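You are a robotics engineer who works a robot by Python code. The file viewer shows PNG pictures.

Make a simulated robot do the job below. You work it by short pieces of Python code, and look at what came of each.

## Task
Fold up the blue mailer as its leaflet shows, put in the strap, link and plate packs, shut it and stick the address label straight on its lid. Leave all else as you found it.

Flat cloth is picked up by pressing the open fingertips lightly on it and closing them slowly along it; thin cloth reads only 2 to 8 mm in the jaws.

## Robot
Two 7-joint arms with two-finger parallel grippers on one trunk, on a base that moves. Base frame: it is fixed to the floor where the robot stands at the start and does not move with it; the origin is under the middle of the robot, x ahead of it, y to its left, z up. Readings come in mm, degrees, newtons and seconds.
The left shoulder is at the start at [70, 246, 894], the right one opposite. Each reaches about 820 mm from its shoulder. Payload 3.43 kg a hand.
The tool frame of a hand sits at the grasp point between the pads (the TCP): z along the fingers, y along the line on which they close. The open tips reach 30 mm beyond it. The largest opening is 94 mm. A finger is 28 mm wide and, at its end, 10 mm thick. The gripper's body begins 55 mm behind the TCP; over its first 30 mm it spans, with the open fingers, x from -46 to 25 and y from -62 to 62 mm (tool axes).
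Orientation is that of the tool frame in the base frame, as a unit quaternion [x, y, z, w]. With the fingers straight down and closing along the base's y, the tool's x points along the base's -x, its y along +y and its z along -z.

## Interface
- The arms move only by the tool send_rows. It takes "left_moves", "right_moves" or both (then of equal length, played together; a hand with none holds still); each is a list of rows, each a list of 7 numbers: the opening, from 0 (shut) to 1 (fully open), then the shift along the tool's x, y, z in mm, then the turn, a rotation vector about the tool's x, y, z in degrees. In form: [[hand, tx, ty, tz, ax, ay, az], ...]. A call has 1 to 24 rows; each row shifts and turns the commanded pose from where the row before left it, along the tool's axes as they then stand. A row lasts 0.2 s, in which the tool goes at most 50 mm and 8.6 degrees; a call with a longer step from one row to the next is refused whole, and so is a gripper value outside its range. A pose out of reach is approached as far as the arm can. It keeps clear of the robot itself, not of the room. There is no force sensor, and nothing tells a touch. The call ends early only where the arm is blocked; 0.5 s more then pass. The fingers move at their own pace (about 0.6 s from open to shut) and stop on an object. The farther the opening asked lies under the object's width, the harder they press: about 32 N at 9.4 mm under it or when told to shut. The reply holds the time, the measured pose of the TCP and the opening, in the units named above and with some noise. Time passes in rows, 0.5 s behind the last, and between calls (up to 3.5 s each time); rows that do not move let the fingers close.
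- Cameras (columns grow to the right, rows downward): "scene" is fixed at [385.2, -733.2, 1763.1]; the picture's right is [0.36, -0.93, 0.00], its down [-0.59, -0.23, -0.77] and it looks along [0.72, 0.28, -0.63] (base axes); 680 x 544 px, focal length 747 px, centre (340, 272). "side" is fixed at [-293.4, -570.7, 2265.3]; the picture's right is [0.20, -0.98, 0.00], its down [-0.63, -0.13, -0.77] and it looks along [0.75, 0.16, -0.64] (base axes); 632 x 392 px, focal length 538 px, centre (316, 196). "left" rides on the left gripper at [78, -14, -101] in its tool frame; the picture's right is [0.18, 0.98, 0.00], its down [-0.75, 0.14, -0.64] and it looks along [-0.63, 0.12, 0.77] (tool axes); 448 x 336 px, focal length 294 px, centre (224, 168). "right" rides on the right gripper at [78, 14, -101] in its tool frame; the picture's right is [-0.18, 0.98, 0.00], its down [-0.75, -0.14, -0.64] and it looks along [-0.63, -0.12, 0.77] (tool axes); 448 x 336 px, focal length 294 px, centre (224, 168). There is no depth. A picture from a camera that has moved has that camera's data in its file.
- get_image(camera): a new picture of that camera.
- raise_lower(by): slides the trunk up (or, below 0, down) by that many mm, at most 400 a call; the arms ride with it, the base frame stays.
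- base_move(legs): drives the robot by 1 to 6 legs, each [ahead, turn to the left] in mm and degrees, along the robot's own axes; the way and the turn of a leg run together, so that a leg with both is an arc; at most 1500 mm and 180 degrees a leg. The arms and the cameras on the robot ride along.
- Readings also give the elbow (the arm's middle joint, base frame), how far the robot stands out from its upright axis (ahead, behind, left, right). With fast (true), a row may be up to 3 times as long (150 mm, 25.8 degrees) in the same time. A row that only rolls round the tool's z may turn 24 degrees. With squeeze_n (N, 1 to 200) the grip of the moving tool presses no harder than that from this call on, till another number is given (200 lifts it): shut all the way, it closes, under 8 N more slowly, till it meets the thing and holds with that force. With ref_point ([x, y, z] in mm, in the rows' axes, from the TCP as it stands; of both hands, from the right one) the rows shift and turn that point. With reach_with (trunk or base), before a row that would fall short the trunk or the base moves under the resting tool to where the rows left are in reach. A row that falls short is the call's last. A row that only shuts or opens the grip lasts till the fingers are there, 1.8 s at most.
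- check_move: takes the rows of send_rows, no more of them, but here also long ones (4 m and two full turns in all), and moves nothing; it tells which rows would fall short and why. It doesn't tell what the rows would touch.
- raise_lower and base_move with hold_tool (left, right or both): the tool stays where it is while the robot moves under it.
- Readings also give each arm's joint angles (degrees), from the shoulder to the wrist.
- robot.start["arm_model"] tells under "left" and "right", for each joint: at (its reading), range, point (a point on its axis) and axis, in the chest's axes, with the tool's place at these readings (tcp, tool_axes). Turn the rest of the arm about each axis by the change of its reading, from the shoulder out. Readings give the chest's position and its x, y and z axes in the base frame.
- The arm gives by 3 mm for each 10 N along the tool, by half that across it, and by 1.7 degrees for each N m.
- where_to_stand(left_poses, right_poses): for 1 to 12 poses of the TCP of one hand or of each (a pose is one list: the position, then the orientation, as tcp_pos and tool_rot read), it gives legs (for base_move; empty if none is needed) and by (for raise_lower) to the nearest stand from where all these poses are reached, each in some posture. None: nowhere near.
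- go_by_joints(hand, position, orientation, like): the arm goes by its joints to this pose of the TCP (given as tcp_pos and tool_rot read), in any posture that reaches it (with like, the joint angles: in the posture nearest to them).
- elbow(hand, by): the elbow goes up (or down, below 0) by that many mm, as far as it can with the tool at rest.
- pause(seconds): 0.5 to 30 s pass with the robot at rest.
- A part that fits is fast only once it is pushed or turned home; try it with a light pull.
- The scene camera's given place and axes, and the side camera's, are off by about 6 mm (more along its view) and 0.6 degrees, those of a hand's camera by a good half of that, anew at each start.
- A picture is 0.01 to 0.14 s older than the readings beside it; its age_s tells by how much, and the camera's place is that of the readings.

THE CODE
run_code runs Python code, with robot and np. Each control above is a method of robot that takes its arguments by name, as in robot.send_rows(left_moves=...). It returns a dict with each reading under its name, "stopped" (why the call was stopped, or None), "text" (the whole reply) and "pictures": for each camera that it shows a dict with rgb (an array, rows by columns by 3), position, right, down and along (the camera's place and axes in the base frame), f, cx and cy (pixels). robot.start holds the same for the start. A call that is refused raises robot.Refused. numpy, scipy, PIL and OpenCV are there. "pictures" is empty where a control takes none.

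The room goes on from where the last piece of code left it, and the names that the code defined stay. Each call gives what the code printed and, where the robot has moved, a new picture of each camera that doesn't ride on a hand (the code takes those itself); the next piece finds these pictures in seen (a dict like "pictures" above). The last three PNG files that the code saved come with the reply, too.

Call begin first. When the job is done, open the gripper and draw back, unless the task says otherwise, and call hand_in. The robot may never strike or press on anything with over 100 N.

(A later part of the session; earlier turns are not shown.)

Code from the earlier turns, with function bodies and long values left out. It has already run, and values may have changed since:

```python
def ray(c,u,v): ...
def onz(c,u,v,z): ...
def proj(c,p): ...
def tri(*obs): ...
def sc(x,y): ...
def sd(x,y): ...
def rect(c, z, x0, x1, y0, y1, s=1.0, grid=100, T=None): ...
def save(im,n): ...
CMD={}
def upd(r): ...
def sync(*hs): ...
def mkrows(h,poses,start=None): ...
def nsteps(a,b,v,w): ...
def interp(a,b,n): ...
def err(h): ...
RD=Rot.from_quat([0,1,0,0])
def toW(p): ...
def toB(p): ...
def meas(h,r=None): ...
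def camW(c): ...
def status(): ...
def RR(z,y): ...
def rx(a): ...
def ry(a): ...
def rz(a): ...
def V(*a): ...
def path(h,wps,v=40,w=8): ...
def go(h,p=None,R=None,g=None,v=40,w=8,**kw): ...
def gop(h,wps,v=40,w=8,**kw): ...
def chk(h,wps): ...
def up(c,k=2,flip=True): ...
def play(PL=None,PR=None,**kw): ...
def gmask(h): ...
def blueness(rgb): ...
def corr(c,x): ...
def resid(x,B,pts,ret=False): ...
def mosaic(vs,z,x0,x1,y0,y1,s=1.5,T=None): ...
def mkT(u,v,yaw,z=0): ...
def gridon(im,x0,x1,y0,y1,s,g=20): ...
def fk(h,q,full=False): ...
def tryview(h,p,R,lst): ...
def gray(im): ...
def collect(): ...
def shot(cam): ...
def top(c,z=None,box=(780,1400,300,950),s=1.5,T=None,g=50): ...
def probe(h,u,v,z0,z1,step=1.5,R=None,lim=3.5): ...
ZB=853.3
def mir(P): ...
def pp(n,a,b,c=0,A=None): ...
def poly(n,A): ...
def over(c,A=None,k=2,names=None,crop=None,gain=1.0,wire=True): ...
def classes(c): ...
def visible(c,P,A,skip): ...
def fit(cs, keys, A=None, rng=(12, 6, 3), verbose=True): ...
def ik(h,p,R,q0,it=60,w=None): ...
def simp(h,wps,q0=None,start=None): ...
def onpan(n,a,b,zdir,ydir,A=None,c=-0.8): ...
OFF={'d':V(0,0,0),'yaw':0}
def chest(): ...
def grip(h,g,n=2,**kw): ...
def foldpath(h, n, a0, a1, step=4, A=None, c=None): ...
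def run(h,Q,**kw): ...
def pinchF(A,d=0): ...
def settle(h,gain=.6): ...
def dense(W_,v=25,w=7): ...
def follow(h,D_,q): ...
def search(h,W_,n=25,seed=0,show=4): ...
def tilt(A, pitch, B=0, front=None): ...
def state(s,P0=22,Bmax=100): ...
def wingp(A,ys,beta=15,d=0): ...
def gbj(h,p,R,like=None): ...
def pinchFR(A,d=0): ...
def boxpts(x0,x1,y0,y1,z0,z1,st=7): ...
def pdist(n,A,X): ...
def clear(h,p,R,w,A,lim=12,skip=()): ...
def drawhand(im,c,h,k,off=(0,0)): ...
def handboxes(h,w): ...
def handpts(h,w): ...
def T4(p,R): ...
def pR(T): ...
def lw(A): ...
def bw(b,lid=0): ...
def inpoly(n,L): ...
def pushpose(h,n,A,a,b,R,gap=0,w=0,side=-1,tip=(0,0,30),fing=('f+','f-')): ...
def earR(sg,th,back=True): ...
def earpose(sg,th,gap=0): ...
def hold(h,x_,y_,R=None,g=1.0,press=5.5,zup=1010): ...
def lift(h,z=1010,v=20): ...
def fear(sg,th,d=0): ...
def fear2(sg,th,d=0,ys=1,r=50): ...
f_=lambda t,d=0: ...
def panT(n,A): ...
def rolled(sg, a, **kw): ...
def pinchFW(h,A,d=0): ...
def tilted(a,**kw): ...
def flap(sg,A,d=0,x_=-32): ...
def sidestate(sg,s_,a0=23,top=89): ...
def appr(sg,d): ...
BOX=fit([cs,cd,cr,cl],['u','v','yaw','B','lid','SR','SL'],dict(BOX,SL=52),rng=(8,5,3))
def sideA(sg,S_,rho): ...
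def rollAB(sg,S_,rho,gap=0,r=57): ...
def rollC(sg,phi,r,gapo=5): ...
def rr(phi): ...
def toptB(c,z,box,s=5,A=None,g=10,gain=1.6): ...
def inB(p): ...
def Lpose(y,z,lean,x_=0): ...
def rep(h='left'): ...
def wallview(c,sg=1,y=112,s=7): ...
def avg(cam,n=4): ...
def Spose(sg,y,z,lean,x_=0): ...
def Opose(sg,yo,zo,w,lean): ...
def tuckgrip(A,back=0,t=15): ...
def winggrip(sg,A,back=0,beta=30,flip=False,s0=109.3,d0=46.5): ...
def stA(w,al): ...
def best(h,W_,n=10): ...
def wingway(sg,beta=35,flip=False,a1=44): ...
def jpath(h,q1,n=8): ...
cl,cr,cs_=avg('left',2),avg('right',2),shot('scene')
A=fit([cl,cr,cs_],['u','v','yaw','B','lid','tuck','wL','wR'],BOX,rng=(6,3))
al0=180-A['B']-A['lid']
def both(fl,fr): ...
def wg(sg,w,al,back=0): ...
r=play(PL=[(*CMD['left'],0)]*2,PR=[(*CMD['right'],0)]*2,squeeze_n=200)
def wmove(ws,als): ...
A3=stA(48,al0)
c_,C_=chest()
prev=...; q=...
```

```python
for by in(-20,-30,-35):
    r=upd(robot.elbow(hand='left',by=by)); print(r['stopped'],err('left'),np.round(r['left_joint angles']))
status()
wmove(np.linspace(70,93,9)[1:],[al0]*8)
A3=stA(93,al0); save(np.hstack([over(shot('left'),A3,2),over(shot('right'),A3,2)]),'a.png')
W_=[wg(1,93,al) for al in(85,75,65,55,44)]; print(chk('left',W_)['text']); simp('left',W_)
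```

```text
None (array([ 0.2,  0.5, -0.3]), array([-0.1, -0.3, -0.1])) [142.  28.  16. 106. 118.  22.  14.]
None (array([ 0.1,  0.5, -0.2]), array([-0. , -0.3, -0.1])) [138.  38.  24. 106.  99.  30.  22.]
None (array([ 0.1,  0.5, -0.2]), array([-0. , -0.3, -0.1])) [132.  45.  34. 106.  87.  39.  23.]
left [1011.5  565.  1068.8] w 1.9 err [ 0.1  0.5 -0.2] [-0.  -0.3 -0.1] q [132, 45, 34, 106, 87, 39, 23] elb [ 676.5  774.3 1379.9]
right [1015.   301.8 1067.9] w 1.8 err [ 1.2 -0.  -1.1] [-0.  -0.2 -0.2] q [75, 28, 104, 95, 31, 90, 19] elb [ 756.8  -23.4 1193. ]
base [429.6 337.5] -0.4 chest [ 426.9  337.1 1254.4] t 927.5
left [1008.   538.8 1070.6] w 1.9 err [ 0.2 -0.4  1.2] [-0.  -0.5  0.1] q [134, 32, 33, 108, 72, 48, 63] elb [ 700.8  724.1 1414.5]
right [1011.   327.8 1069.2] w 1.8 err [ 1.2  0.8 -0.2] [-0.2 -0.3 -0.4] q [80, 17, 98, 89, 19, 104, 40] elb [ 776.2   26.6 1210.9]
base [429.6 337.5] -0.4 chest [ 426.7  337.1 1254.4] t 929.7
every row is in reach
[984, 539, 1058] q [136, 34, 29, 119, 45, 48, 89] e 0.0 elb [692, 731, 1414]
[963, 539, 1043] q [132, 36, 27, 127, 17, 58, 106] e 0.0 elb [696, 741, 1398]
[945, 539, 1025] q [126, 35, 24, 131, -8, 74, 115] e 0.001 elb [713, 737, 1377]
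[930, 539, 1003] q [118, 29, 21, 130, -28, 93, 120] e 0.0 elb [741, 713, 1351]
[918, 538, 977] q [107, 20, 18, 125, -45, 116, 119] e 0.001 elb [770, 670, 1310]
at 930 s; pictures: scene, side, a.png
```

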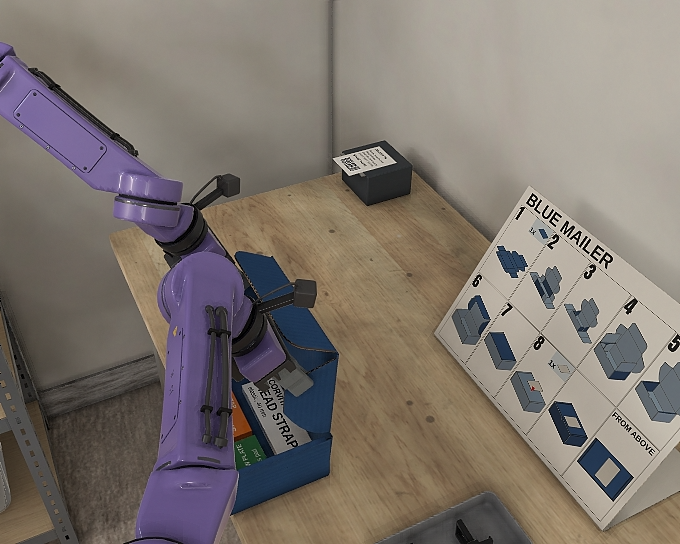

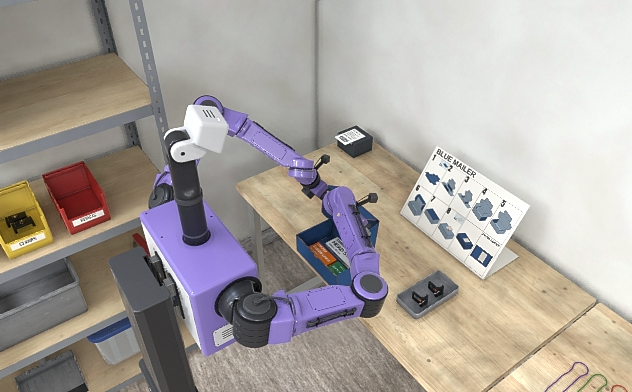

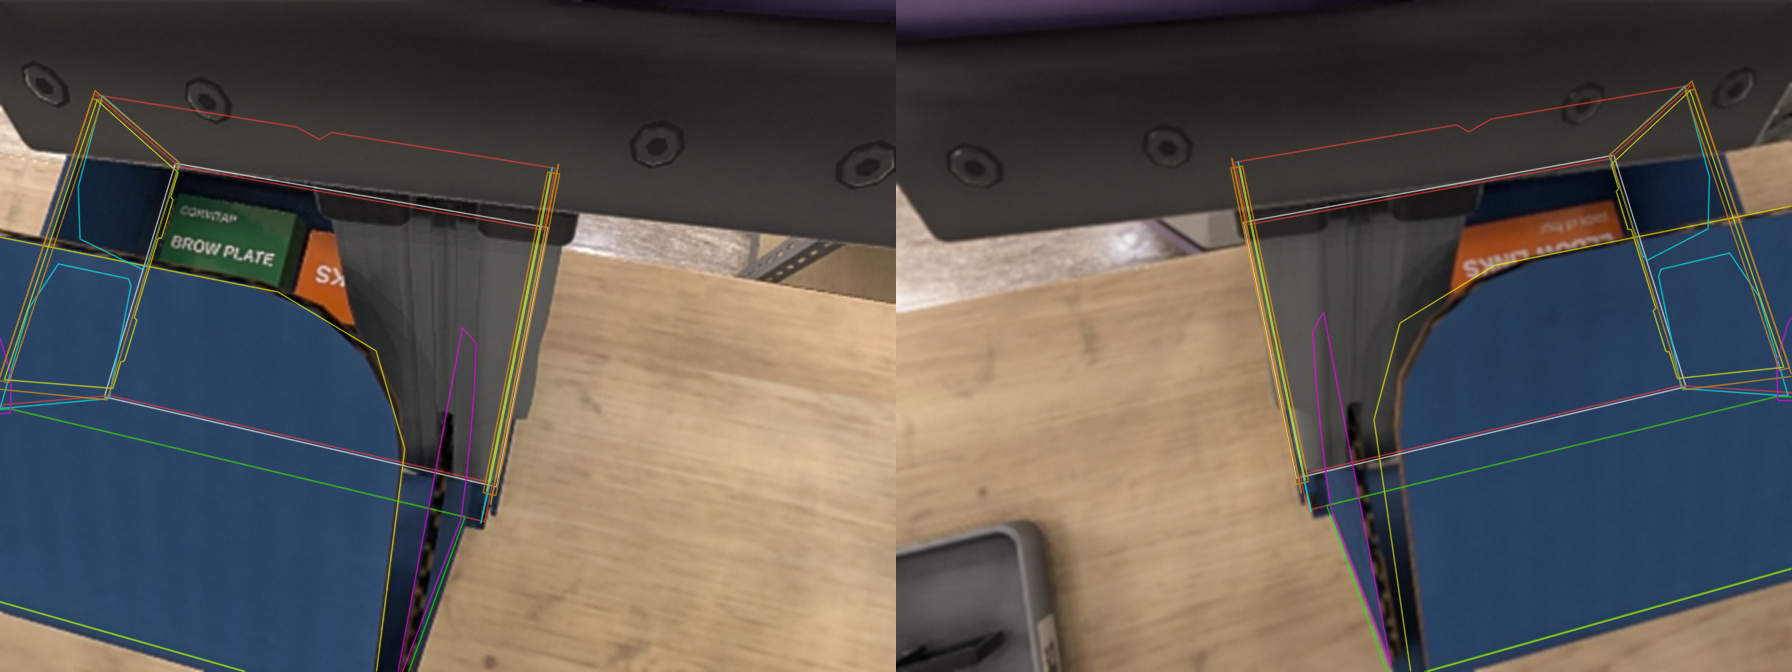

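```python
wmove([93]*9,np.linspace(al0,78,10)[1:]); wmove([93]*7,np.linspace(78,65,8)[1:])
A3=stA(93,65); cs_=shot('scene'); save(np.hstack([over(shot('left'),A3,2,gain=1.3),over(shot('right'),A3,2,gain=1.3)]),'a.png'); save(over(cs_,A3,4,crop=(150,250,380,544),wire=False,gain=1.5),'b.png')
```

```text
left [ 969.7  537.7 1049.3] w 2.0 err [ 1.  -1.3  1.4] [-0.1 -0.6  0.6] q [133, 36, 29, 125, 24, 56, 101] elb [ 693.3  743.4 1397.6]
right [ 971.9  327.9 1047.9] w 1.8 err [ 1.2  1.3 -0. ] [-0.1 -0.2 -0.4] q [78, 23, 89, 106, -2, 103, 57] elb [ 767.     5.2 1197.8]
base [429.6 337.5] -0.4 chest [ 427.8  338.8 1254.1] t 932.1
left [ 947.5  538.1 1025. ] w 2.0 err [ 3.  -0.6  0.4] [-0.3 -0.3  0.7] q [126, 35, 25, 131, -7, 74, 115] elb [ 714.   739.  1375.3]
right [ 950.3  327.4 1025.6] w 1.8 err [3.7 1.1 1. ] [ 0.   0.1 -0.4] q [76, 23, 80, 112, -21, 107, 67] elb [ 761.9    5.2 1183.1]
base [429.6 337.5] -0.4 chest [ 427.5  338.2 1253.1] t 934.0
at 934 s; pictures: scene, side, a.png, b.png
```

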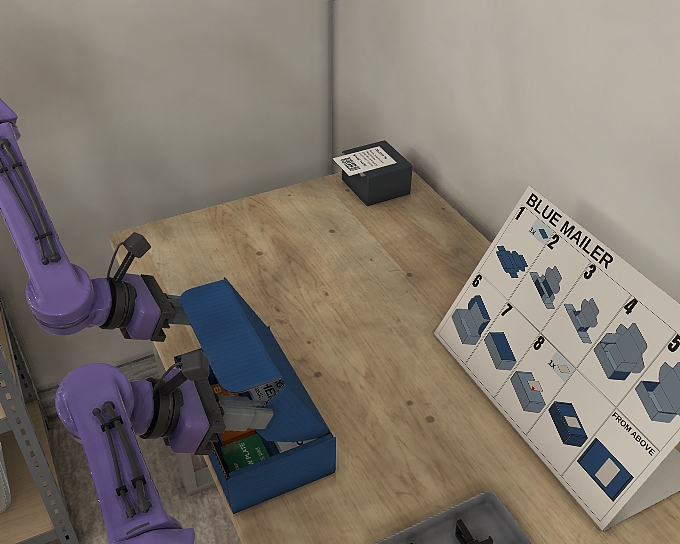

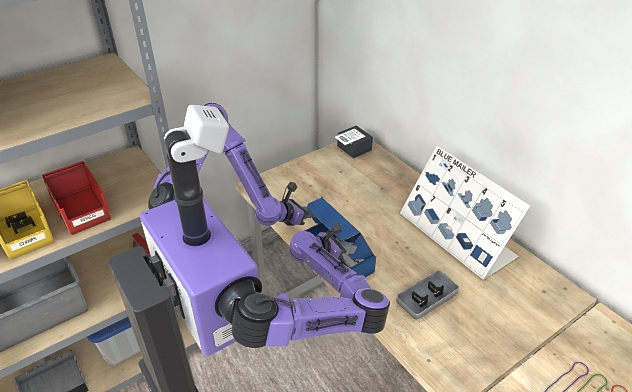

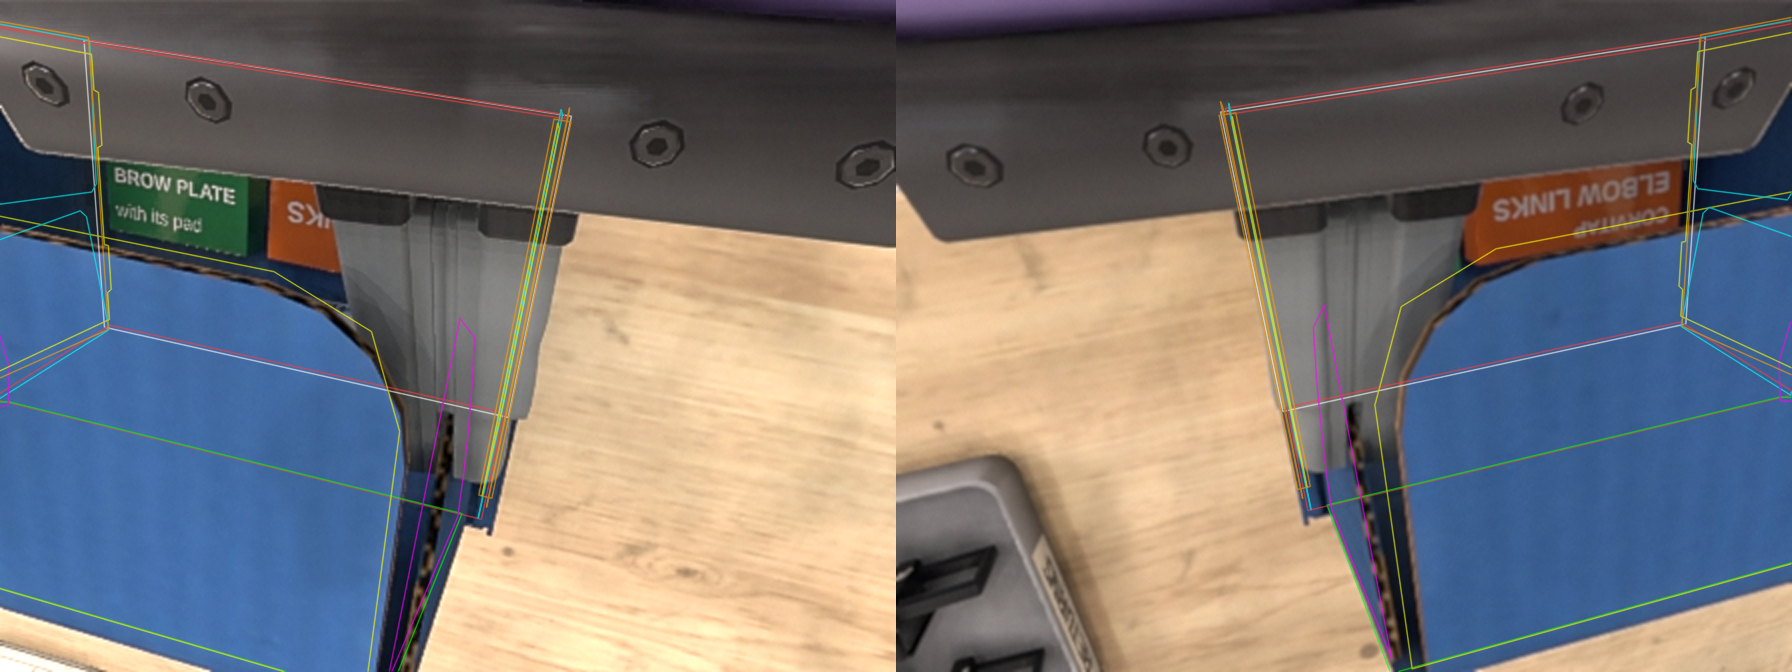

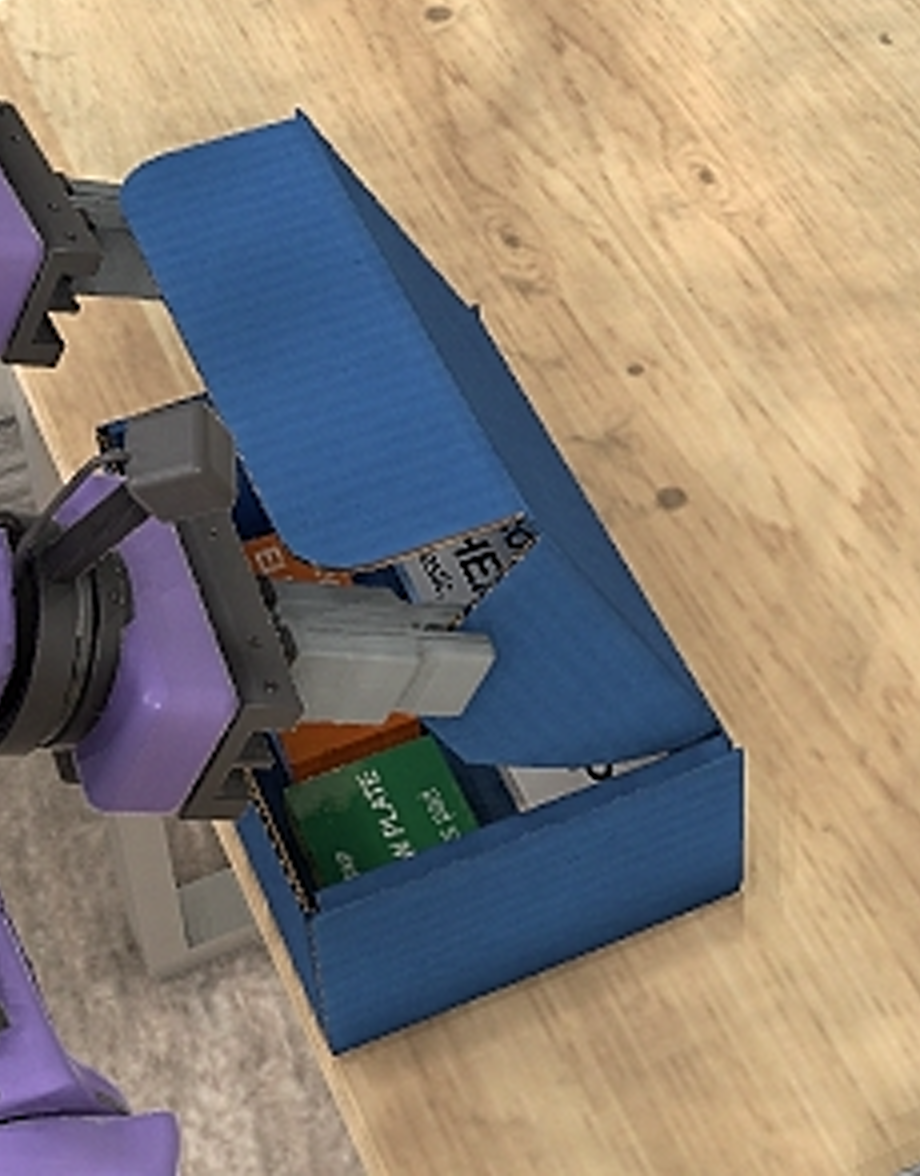

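```python
wmove([93]*6,np.linspace(65,55,7)[1:]); wmove(np.linspace(93,91.5,7)[1:],np.linspace(55,45,7)[1:])
cs_=shot('scene'); cl,cr,cd=shot('left'),shot('right'),shot('side')
A3=fit([cs_,cd,cl,cr],['u','v','yaw','B','lid','tuck'],dict(stA(91.5,45),u=986,B=91,lid=44),rng=(6,3))
save(np.hstack([over(cl,A3,2,gain=1.3),over(cr,A3,2,gain=1.3)]),'a.png'); save(np.hstack([over(cs_,A3,3,crop=(150,280,380,544),wire=w_,gain=1.5) for w_ in(False,True)]),'b.png')
```

```text
left [ 930.8  537.5 1003.1] w 1.9 err [ 0.9 -1.  -0.3] [-0.4 -0.3  0.6] q [117, 29, 22, 130, -28, 94, 119] elb [ 744.3  715.6 1349.6]
right [ 934.2  327.7 1003.2] w 1.8 err [ 2.4  1.4 -0.2] [ 0.2  0.  -0.4] q [75, 20, 71, 112, -38, 112, 73] elb [ 765.4   11.7 1171.4]
base [429.6 337.5] -0.4 chest [ 427.3  338.1 1253.2] t 935.7
left [920.3 539.9 978.3] w 2.0 err [ 1.2 -0.2 -1.5] [-0.5 -0.3  0.4] q [108, 21, 18, 126, -45, 114, 118] elb [ 768.7  679.9 1312.7]
right [923.1 325.3 980.1] w 1.9 err [2.  0.8 0.3] [ 0.3  0.  -0.5] q [74, 17, 63, 108, -53, 118, 77] elb [ 764.6   26.9 1161.4]
base [429.6 337.5] -0.4 chest [ 427.5  338.  1253.2] t 937.4
fit n 402 med 0.29 {'u': (987.5, 0.3), 'v': (434.1, 0.2), 'yaw': (0.4, 0.1), 'B': (88.6, 0.3), 'lid': (47.1, 0.3), 'tuck': (58.0, 1.6)}
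at 937 s; pictures: scene, side, a.png, b.png
```

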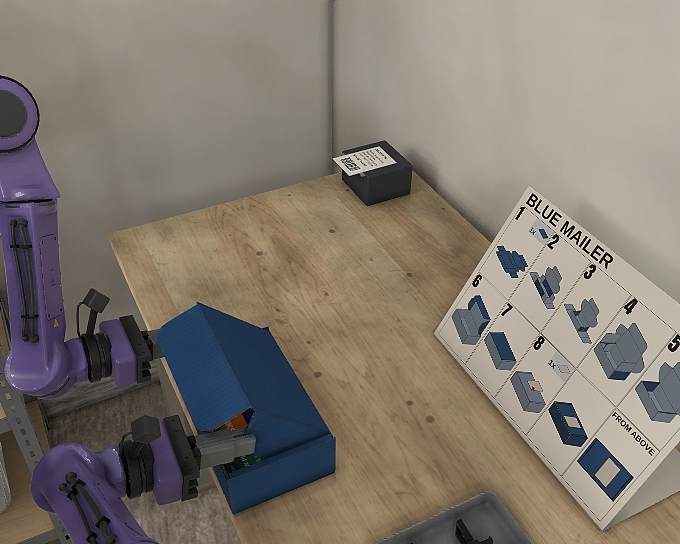

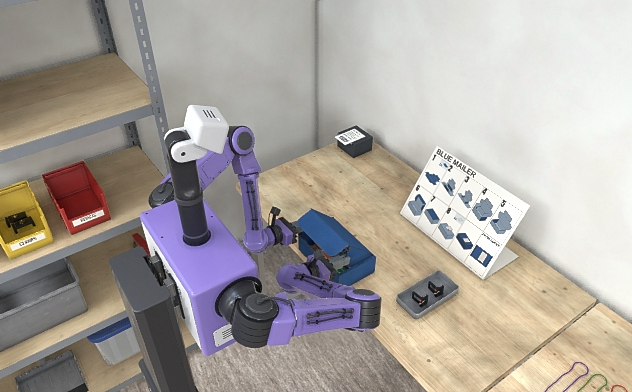

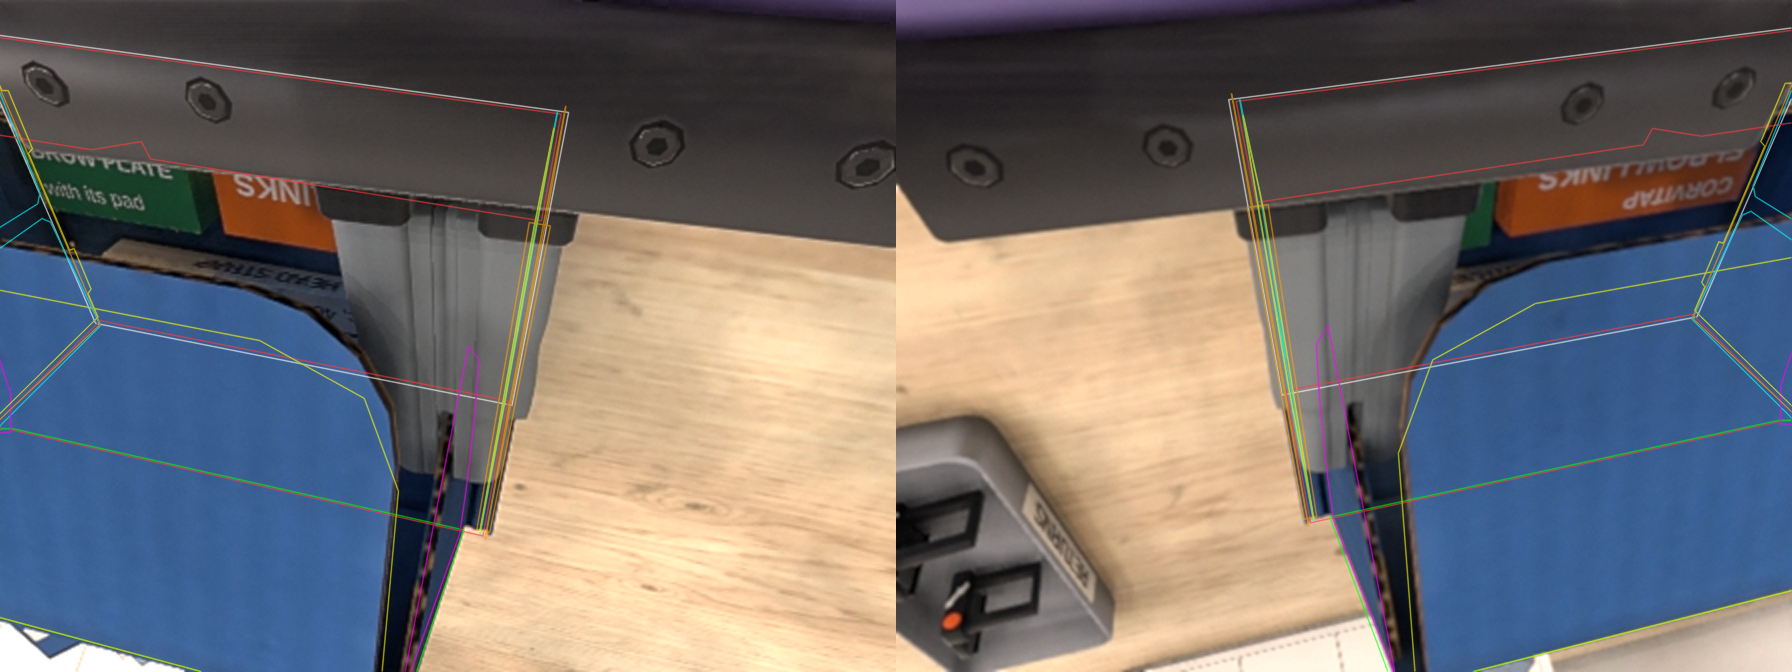

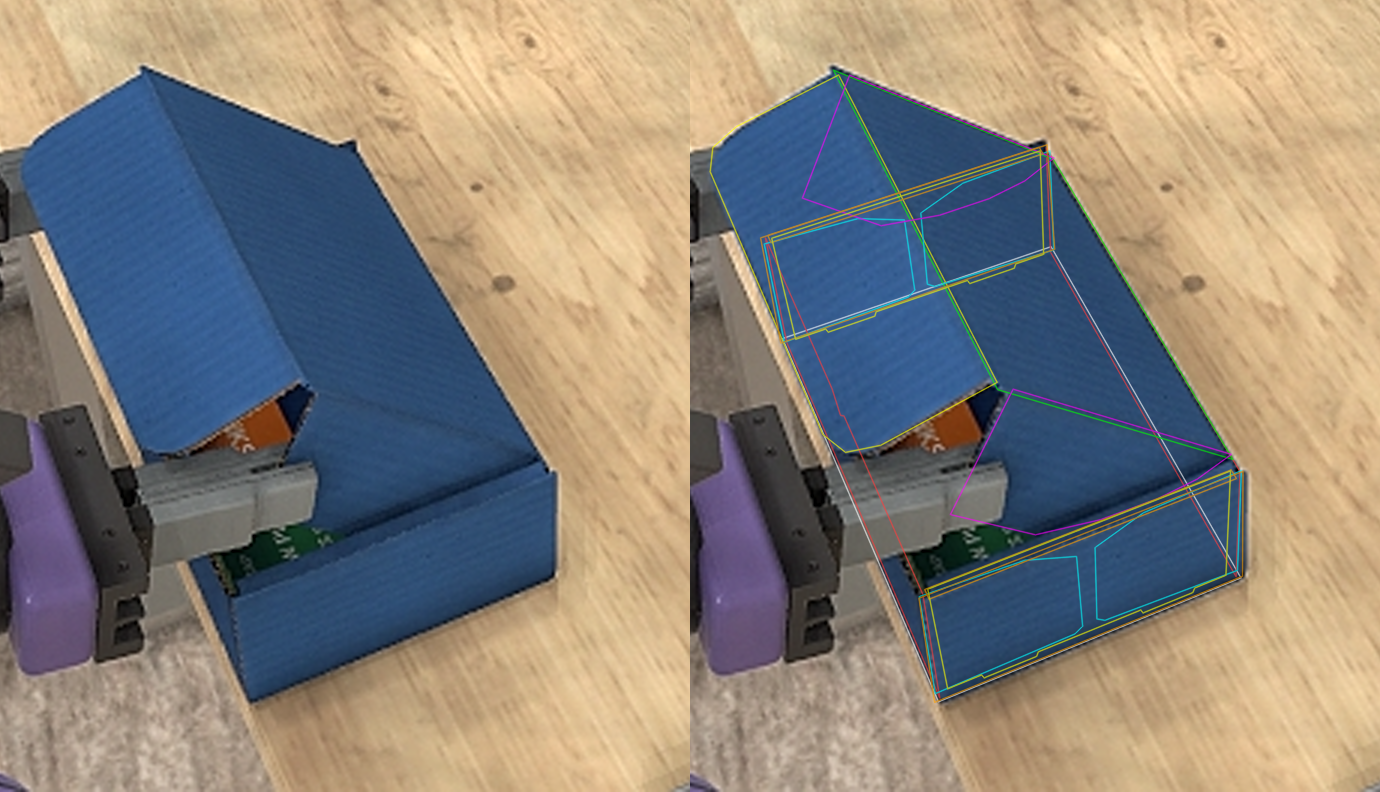

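```python
A4=dict(A3,u=987,B=89.5,lid=50.5,tuck=64)
for h,sg in(('left',1),('right',-1)): print(clear(h,*wg(sg,91,40),3,A4,14,skip=('wL','wR')), chk(h,[wg(sg,91,40),wg(sg,91,40,45)])['text'])
wmove(np.linspace(91.5,91,4)[1:],np.linspace(45,40.5,4)[1:])
grip('left',13/94,n=3); print(err('right'))
grip('right',0,n=3,squeeze_n=4); grip('right',13/94,n=3,squeeze_n=200)
cs_=shot('scene'); i1=over(cs_,A3,3,crop=(150,280,380,544),wire=False,gain=1.5)
PL=path('left',[wg(1,91,41.5,45)],9); PR=path('right',[wg(-1,91,41.5,45)],9); n=min(len(PL),len(PR)); play(PL[:n],PR[:n]); status()
cs_=shot('scene'); cl,cr,cd=shot('left'),shot('right'),shot('side')
A3=fit([cs_,cd,cl,cr],['u','v','yaw','B','lid','tuck'],dict(A4,lid=45,wL=88,wR=88),rng=(10,6,3))
save(np.hstack([over(cl,A3,2,gain=1.3),over(cr,A3,2,gain=1.3)]),'a.png'); save(np.hstack([i1,over(cs_,A3,3,crop=(150,280,380,544),gain=1.5)]),'b.png')
```

```text
{} every row is in reach
{} every row is in reach
left [915.7 540.2 968.5] w 2.0 err [ 0.1 -0.5 -0.2] [-0.6 -0.2  0.8] q [104, 17, 16, 122, -51, 124, 116] elb [ 776.2  659.1 1289.8]
right [919.4 325.1 968.8] w 1.8 err [1.8 1.2 0.1] [ 0.3  0.  -0.3] q [73, 15, 59, 106, -60, 121, 78] elb [ 764.4   37.1 1154.9]
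base [429.6 337.5] -0.4 chest [ 427.5  338.2 1253.2] t 938.3
(array([ 0.7,  1.5, -0.1]), array([ 0. , -0. , -0.1]))
left [872.6 536.9 975.1] w 12.8 err [ 1.  -2.9 -1.2] [-0.2  0.2  0.1] q [106, 14, 14, 130, -55, 134, 112] elb [ 779.9  639.3 1298.6]
right [875.5 325.5 975.5] w 12.5 err [ 1.9  1.6 -0.8] [ 0.  -0.2 -0.1] q [74, 14, 57, 113, -66, 134, 70] elb [ 769.3   41.1 1157. ]
base [429.6 337.5] -0.4 chest [ 427.4  337.2 1251.2] t 943.3
fit n 407 med 0.26 {'u': (986.3, 0.3), 'v': (433.9, 0.3), 'yaw': (0.8, 0.1), 'B': (88.9, 0.3), 'lid': (35.4, 0.4), 'tuck': (59.7, 1.3)}
at 943 s; pictures: scene, side, a.png, b.png
```

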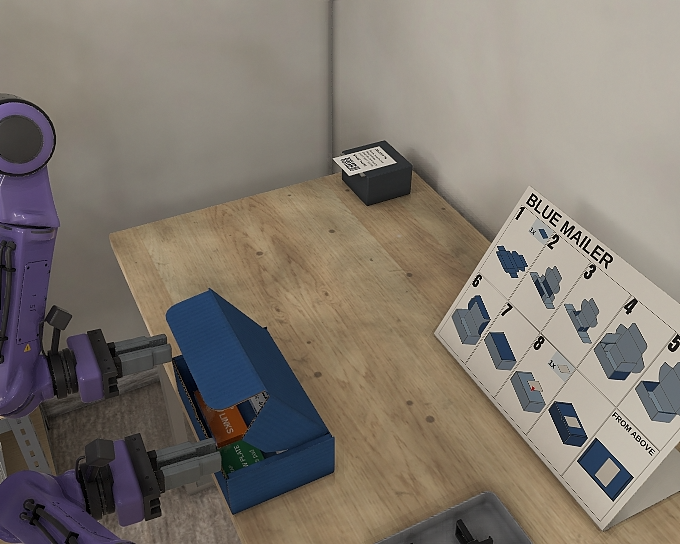

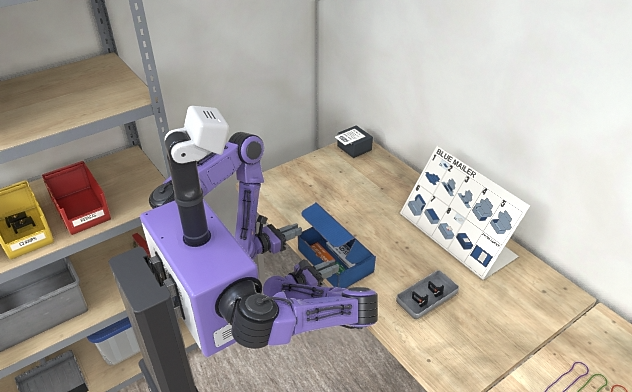

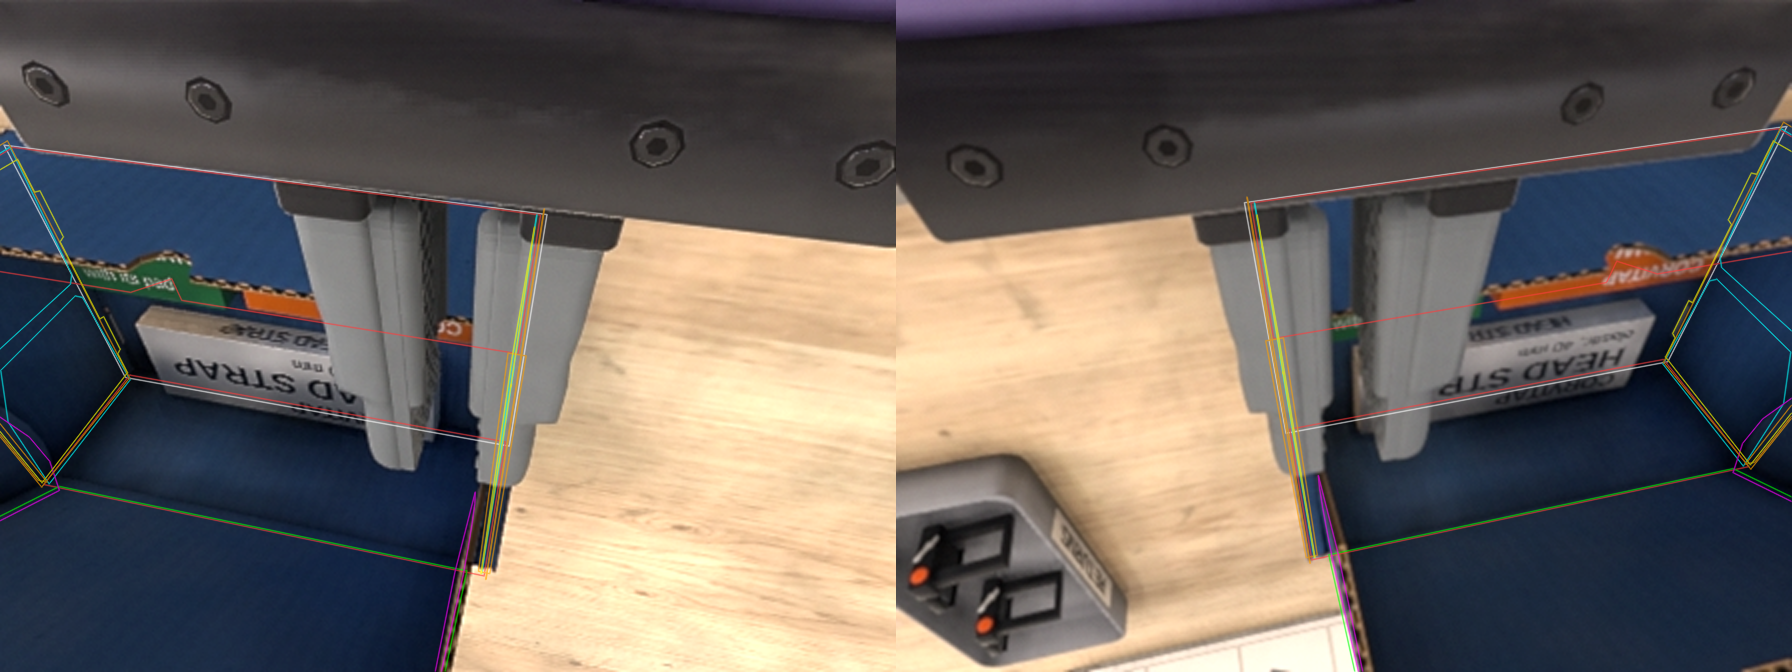

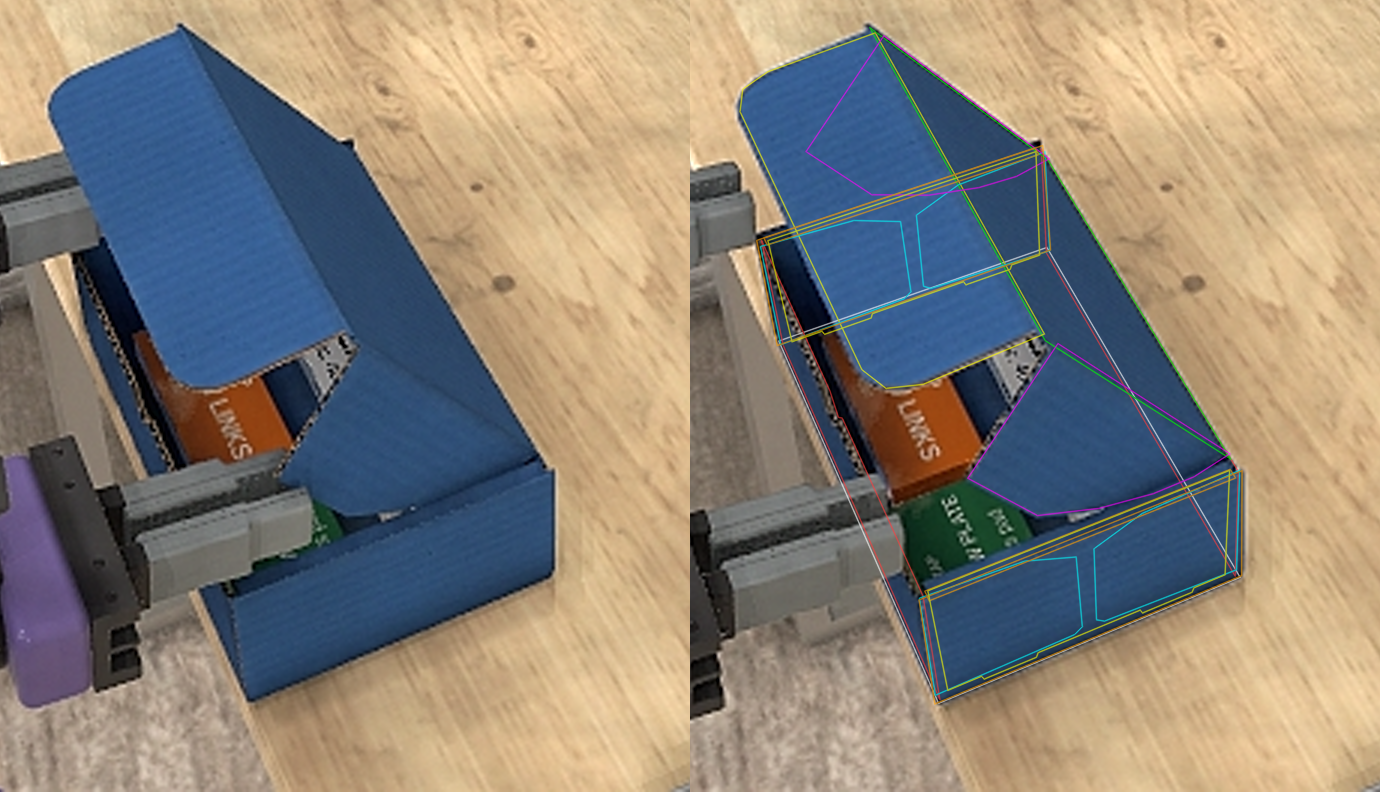

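```python
BOX.update(A3); BOX.update(tuck=63)
ob=lambda c,x,y:(c,448-x/2,336-y/2)
p_,res=tri(ob(cl,170,254),ob(cr,1622-896,247)); print('notch',inB(p_),res)
for c,x,y in((cl,20,252),(cl,300,293),(cl,450,318),(cr,1780-896,243),(cr,1500-896,284),(cr,1345-896,312)):
    print(inB(onz(*ob(c,x,y),ZB+78.6)))
def stB(al,th,A_=None): 
    A_=A_ or BOX; return dict(A_,lid=180-A_['B']-al,tuck=th)
def two(al,th,a=40,r=45,y=-25,gA=0,gB=0):
    A_=stB(al,th); PA=pp('lid',306.5-a,y,-2.8-gA,A_); PB=pp('tuck',306.5+r,y,-2.8-gB,A_)
    yv=PB-PA; w=np.linalg.norm(yv); yv/=w; xv=rz(BOX['yaw']).apply([0,-1,0]); zv=np.cross(xv,yv)
    return (PA+PB)/2-30*zv,RR(zv,yv),w/94
for al,th in((56,63),(38,63),(33,105),(27,107),(18,106)):
    p,R,g=two(al,th); print(al,th,p,R.apply([0,0,1]),R.apply([1,0,0]),round(g*94,1),'tip',inB(pp('tuck',379.5,0,-2.8,stB(al,th))),clear('right',p,R,g*94,stB(al,th),15,skip=('lid','tuck')))
```

```text
notch [-82.6   0.4  67.5] [1.8, 1.8]
[-86.  -44.2  78.6]
[-86.7  50.9  78.6]
[-85.9  96.9  78.6]
[-80.5  51.6  78.6]
[-82.7 -46.6  78.6]
[-81.7 -95.6  78.6]
56 63 [ 981.1  408.8 1065.6] [-0.4 -0.  -0.9] [ 0. -1.  0.] 74.0 tip [-79.    0.  195.3] {}
38 63 [ 943.6  408.3 1033.1] [-0.1 -0.  -1. ] [ 0. -1. -0.] 74.0 tip [-107.7   -0.   141. ] {}
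33 105 [ 935.5  408.2 1009.1] [ 0.4  0.  -0.9] [ 0. -1. -0.] 54.1 tip [-72.5   0.   90.8] {}
27 107 [928.3 408.1 994.7] [ 0.5  0.  -0.9] [ 0. -1.  0.] 53.0 tip [-70.5  -0.   74.5] {}
18 106 [919.8 407.9 972.8] [ 0.6  0.  -0.8] [ 0. -1. -0.] 53.5 tip [-69.5   0.   51.3] {'f+:F': 1}
at 943 s; pictures: none, as the robot has not moved
```

```python
BOX['F']=85
pl,Rl=CMD['left']; pr,Rr=CMD['right']
WL=[(pl+V(5,130,15),Rl),(V(930,700,1100),ry(50)*Rl)]; WR=[(pr+V(5,-150,15),Rr),(V(930,130,1100),ry(50)*Rr)]
print(chk('left',WL)['text'],chk('right',WR)['text']); simp('left',WL); simp('right',WR)
gop('left',WL,v=25,w=6); gop('right',WR,v=25,w=6); status()
def backstop(gap=0,y=-20,up=0,z=58):
    Ry=rz(BOX['yaw']); zt=Ry.apply(V(-np.sin(np.radians(15)),-np.sin(np.radians(40))*.966,-np.cos(np.radians(40))*.966)); yt=Ry.apply(V(0,np.cos(np.radians(40)),-np.sin(np.radians(40))))
    R=RR(zt,yt); p,R=pushpose('left','B',BOX,76.5+z,y,R,gap,0); return p+V(0,0,up),R
OFF['d']=V(75,0,0)
WL=[backstop(25,20,120),backstop(10),backstop(0)]; print(WL[-1][0],WL[-1][1].apply([1,0,0]),clear('left',*WL[-1],0,stB(56,63),20)); search('left',WL,20)
WR=[two(56,63,gA=30,gB=30)]+[two(*a,r=42) for a in((56,63),(38,63),(33,99),(23,102))]+[(pp('base',-70,-25,110),rz(90)*RD)]; search('right',WR,20)
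OFF['d']=V(0,0,0)
```

```text
every row is in reach every row is in reach
[877, 670, 991] q [116, 24, -10, 131, -66, 122, 130] e 0.0 elb [748, 703, 1341]
[930, 700, 1100] q [164, 17, -15, 124, -11, -4, 172] e 0.0 elb [601, 675, 1508]
[879, 174, 991] q [85, 43, 43, 130, -68, 117, 86] e 0.0 elb [716, -95, 1211]
[930, 130, 1100] q [117, 60, 62, 127, 44, 78, 51] e 0.001 elb [648, -149, 1316]
left [ 929.9  699.1 1098.3] w 12.8 err [-0.1 -0.9 -1.7] [ 0.2 -0.1  0.4] q [164, 16, -15, 125, -5, -3, 166] elb [ 606.5  669.7 1509.7]
right [ 932.1  130.4 1099.1] w 12.5 err [ 2.1  0.4 -0.9] [-0.   0.1 -0. ] q [116, 60, 63, 127, 44, 79, 51] elb [ 650.3 -149.8 1315. ]
base [429.6 337.5] -0.4 chest [ 427.4  336.7 1252.2] t 950.6
[1086.8  434.   931.8] [-1.   0.2  0.2] {'f+:B': 2, 'f+:lid': 7, 'f-:B': 1, 'f-:lid': 5, 'body:B': 18, 'body:lid': 17, 'cam:lid': 5}
 margin 44 q0 [93, 28, 72, 52, -5, -97, 39] q1 [81, 23, 70, 51, -12, -82, 29] elb z min 1196
 margin 44 q0 [89, 29, 80, 52, -11, -99, 42] q1 [78, 24, 78, 51, -19, -84, 32] elb z min 1184
 margin 40 q0 [101, 24, 51, 52, 12, -93, 30] q1 [89, 19, 50, 51, 7, -78, 20] elb z min 1222
 margin 36 q0 [106, 19, 37, 52, 26, -91, 24] q1 [94, 14, 36, 51, 22, -77, 13] elb z min 1238
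 margin 15 q0 [82, -8, 107, 50, 35, 145, 92] q1 [59, 6, 105, 91, 15, 125, 124] elb z min 1108
 margin 14 q0 [80, -8, 112, 50, 25, 150, 87] q1 [54, 4, 110, 91, 5, 132, 117] elb z min 1088
 margin 5 q0 [105, -9, 64, 50, -4, -114, -1] q1 [113, -6, 52, 91, -46, -62, 6] elb z min 1305
 margin 0 q0 [117, -19, 36, 50, 24, -106, -18] q1 [121, -14, 44, 91, -32, -52, -5] elb z min 1350
at 951 s; pictures: scene, side
```

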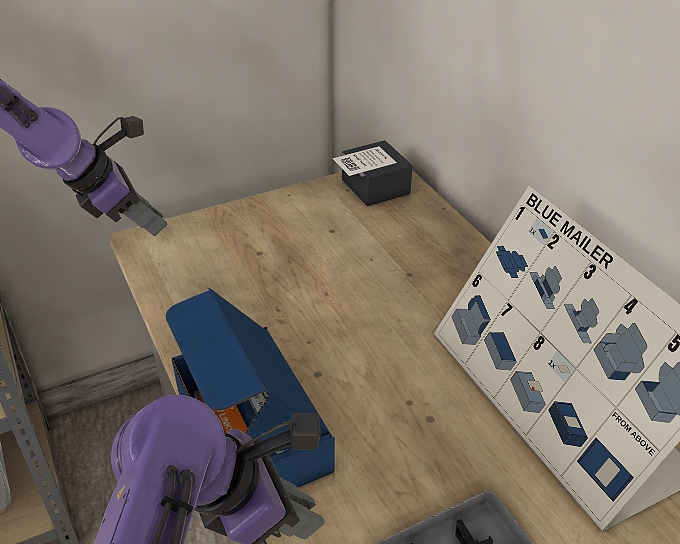

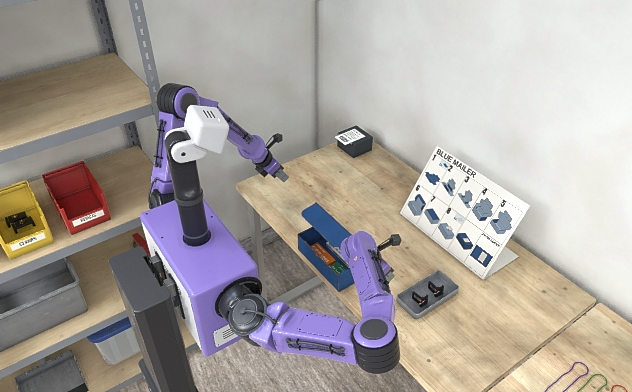

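```python
pl=V(880,720,1120); q,e=ik('left',pl,RD,[155,20,0,110,0,-60,0]); print(np.round(q),e); jpath('left',q,6); ql=q
pr=V(860,150,1130); q,e=ik('right',pr,rz(90)*RD,[140,40,45,115,-30,-80,-10]); print(np.round(q),e); jpath('right',q,6); qr=q
```

```text
[162.  18. -13. 110.  -1. -58.   8.] 2.7898180403076774e-05
[ 929  698 1098] z [ 0.6  0.  -0.8] cam [ 942  698 1236] elb [ 605  670 1509] wr [ 824  694 1256]
[ 924  699 1096] z [ 0.5  0.  -0.9] cam [ 940  656 1227] elb [ 605  671 1508] wr [ 834  698 1264]
[ 917  700 1097] z [ 0.4 -0.  -0.9] cam [ 917  627 1215] elb [ 606  672 1507] wr [ 844  703 1273]
[ 909  703 1100] z [ 0.3 -0.  -1. ] cam [ 878  618 1205] elb [ 607  673 1507] wr [ 854  707 1281]
[ 900  707 1104] z [ 0.2 -0.  -1. ] cam [ 836  634 1203] elb [ 608  674 1506] wr [ 863  711 1291]
[ 890  713 1111] z [ 0.1 -0.  -1. ] cam [ 805  671 1212] elb [ 609  675 1505] wr [ 872  716 1300]
[ 880  720 1120] z [-0. -0. -1.] cam [ 793  720 1228] elb [ 610  676 1505] wr [ 880  720 1310]
[143.  42.  43. 118. -35. -83. -13.] 3.713289351894503e-05
[ 932  131 1100] z [ 0.5  0.  -0.8] cam [ 945  130 1238] elb [ 650 -149 1314] wr [ 827  131 1258]
[ 987  190 1167] z [ 0.8  0.3 -0.5] cam [ 930  202 1293] elb [ 656 -140 1331] wr [ 834  137 1266]
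[ 980  259 1222] z [ 0.7  0.6 -0.3] cam [ 869  254 1305] elb [ 659 -131 1348] wr [ 839  142 1275]
[ 930  308 1232] z [ 0.4  0.9 -0.3] cam [ 806  258 1269] elb [ 660 -122 1366] wr [ 845  146 1285]
[ 874  309 1196] z [ 0.1  0.8 -0.5] cam [ 781  209 1218] elb [ 659 -112 1384] wr [ 850  149 1295]
[ 847  252 1147] z [-0.   0.5 -0.8] cam [ 806  130 1200] elb [ 655 -102 1402] wr [ 855  150 1307]
[ 860  150 1130] z [-0.  0. -1.] cam [ 860   63 1238] elb [ 649  -92 1420] wr [ 860  150 1320]
at 951 s; pictures: none, as the robot has not moved
```

```python
gbj('left',pl,RD,ql); gbj('right',pr,rz(90)*RD,qr)
r=upd(robot.base_move(legs=[[75,0]])); sync()
r=upd(robot.raise_lower(by=-30)); sync(); status()
Rb=rz(90+BOX['yaw'])*RD
go('right',[960,250,1090],Rb,1.0); go('left',[1000,660,1050],rz(-80)*RD,1.0); settle('left'); settle('right')
cs_=shot('scene'); cl,cr,cd=avg('left',2),avg('right',2),shot('side')
A3=fit([cs_,cd,cl,cr],['u','v','yaw','B','lid','tuck'],BOX,rng=(6,3))
save(np.hstack([over(cl,A3,2,gain=1.3),over(cr,A3,2,gain=1.3)]),'a.png'); status()
```

```text
left [ 950.9  720.8 1089.5] w 12.8 err [0. 0. 0.] [0. 0. 0.] q [162, 17, -14, 110, 0, -58, 8] elb [ 685.6  675.5 1479.5]
right [ 932.   149.8 1099.3] w 12.5 err [0. 0. 0.] [0. 0. 0.] q [145, 40, 40, 118, -34, -80, -15] elb [ 718.4  -83.7 1401.2]
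base [500.7 335.2] -0.4 chest [ 499.9  336.5 1224. ] t 960.7
fit n 380 med 0.25 {'u': (986.3, 0.2), 'v': (433.6, 0.1), 'yaw': (0.9, 0.1), 'B': (89.7, 0.2), 'lid': (34.2, 0.3), 'tuck': (60.4, 1.1)}
left [1002.1  660.2 1049.3] w 93.5 err [ 2.1  0.2 -0.7] [-0.1  0.1 -0. ] q [149, 32, 9, 103, -24, -63, -45] elb [ 727.6  729.1 1423.4]
right [ 959.9  250.9 1091.5] w 93.9 err [-0.1  0.9  1.5] [-0.  -0.   0.3] q [136, 22, 48, 106, -30, -76, -12] elb [ 775.6   -3.2 1409.3]
base [500.7 335.2] -0.4 chest [ 500.5  336.5 1224.4] t 965.8
at 966 s; pictures: scene, side, a.png
```

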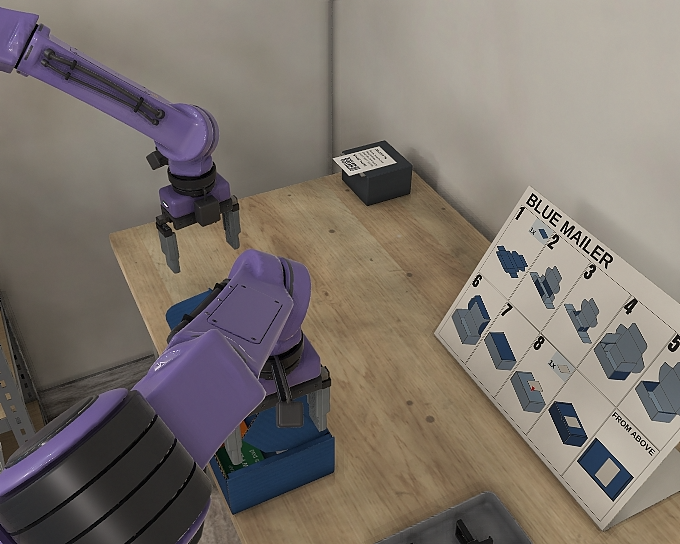

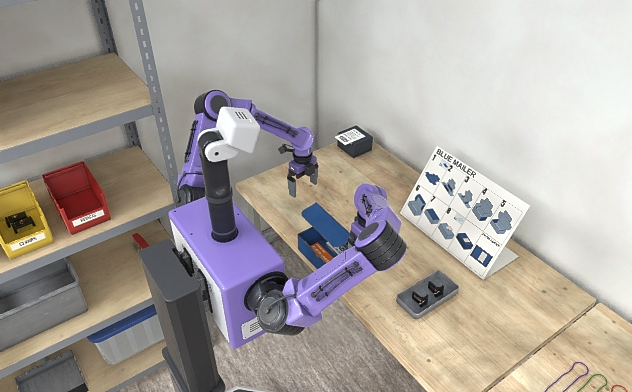

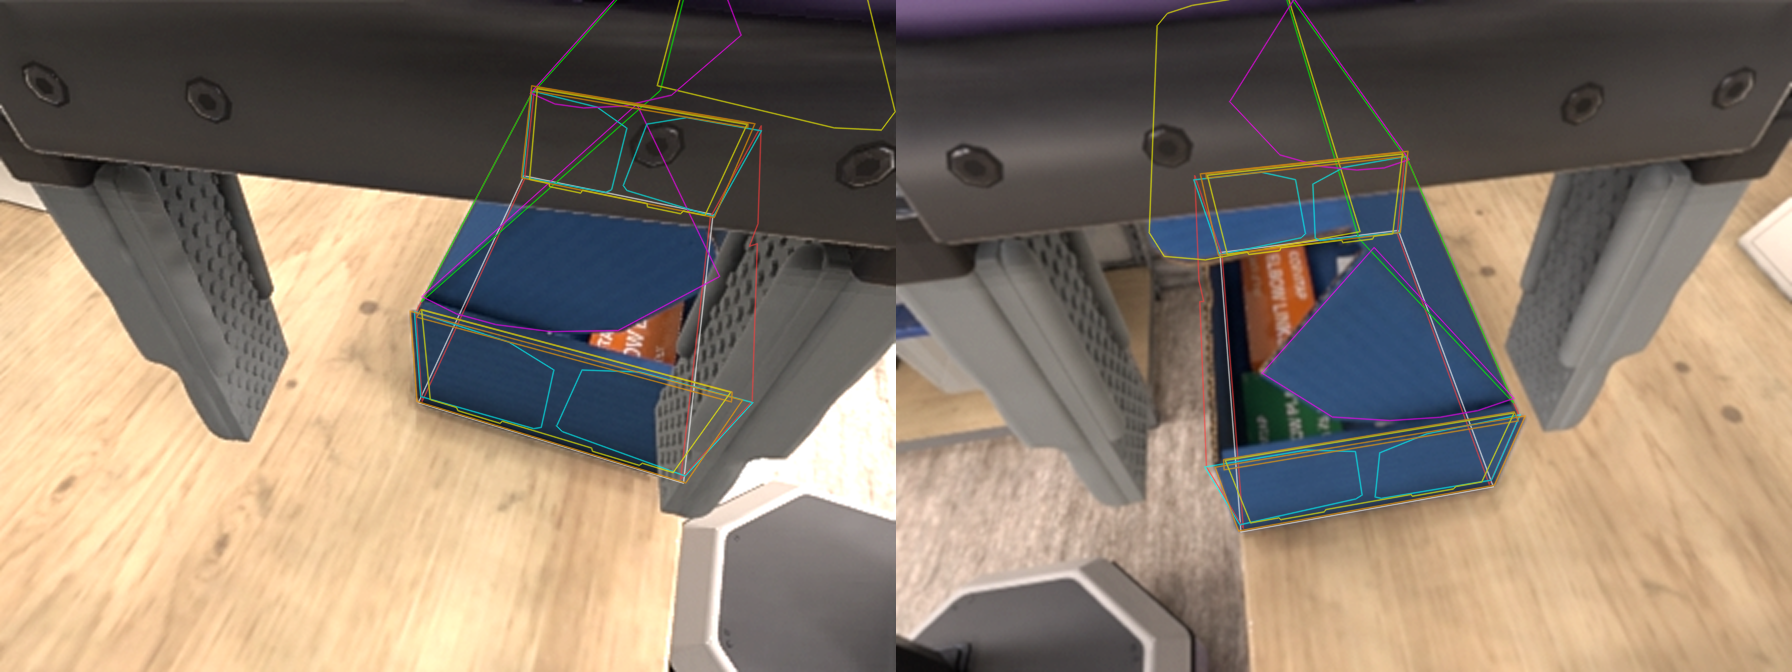

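```python
BOX.update(A3); BOX.update(F=87.5,tuck=62)
def press(al,gap=0,a=28,y=-25):
    p,R=pushpose('right','lid',stB(al,62),306.5-a,y,Rb,gap,0,tip=(0,12*(1 if Rb.apply([0,1,0])[0]<0 else -1),30)); return p,R,0
print(press(56)[0],press(24)[0])
go('right',[975,280,1130],g=0); go('right',press(56,12)[0]+V(5,0,70)); go('right',*press(56,8),v=12); settle('right')
run('right',[press(al) for al in np.linspace(57,24,15)]); print(err('right'))
cs_=shot('scene'); cl,cr,cd=shot('left'),shot('right'),shot('side')
A3=fit([cs_,cd,cl,cr],['u','v','yaw','B','lid','tuck'],stB(24,62),rng=(6,3)); i1=np.hstack([over(cl,A3,2,gain=1.3),over(cr,A3,2,gain=1.3)])
run('right',[press(al) for al in np.linspace(24,52,11)[1:]]); go('right',CMD['right'][0]+V(0,0,70),v=20); go('right',[950,270,1060],g=1.0); settle('right')
cs_=shot('scene'); cl,cr,cd=avg('left',2),avg('right',2),shot('side')
A3=fit([cs_,cd,cl,cr],['u','v','yaw','B','lid','tuck'],stB(38,62,A3),rng=(12,6,3))
save(i1,'a.png'); save(np.hstack([over(cl,A3,2,gain=1.3),over(cr,A3,2,gain=1.3)]),'b.png')
```

```text
[1006.6  408.9 1062.7] [ 963.5  408.2 1011.5]
(array([0.6, 0.3, 2.4]), array([ 0.1, -0. ,  0.2]))
fit n 352 med 0.36 {'u': (986.1, 0.3), 'v': (433.4, 0.2), 'yaw': (1.0, 0.1), 'B': (88.7, 0.2), 'lid': (65.3, 0.5), 'tuck': (60.6, 0.5)}
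fit n 350 med 0.36 {'u': (986.3, 0.3), 'v': (433.7, 0.2), 'yaw': (1.0, 0.1), 'B': (89.0, 0.3), 'lid': (49.7, 0.5), 'tuck': (59.1, 1.1)}
at 980 s; pictures: scene, side, a.png, b.png
```

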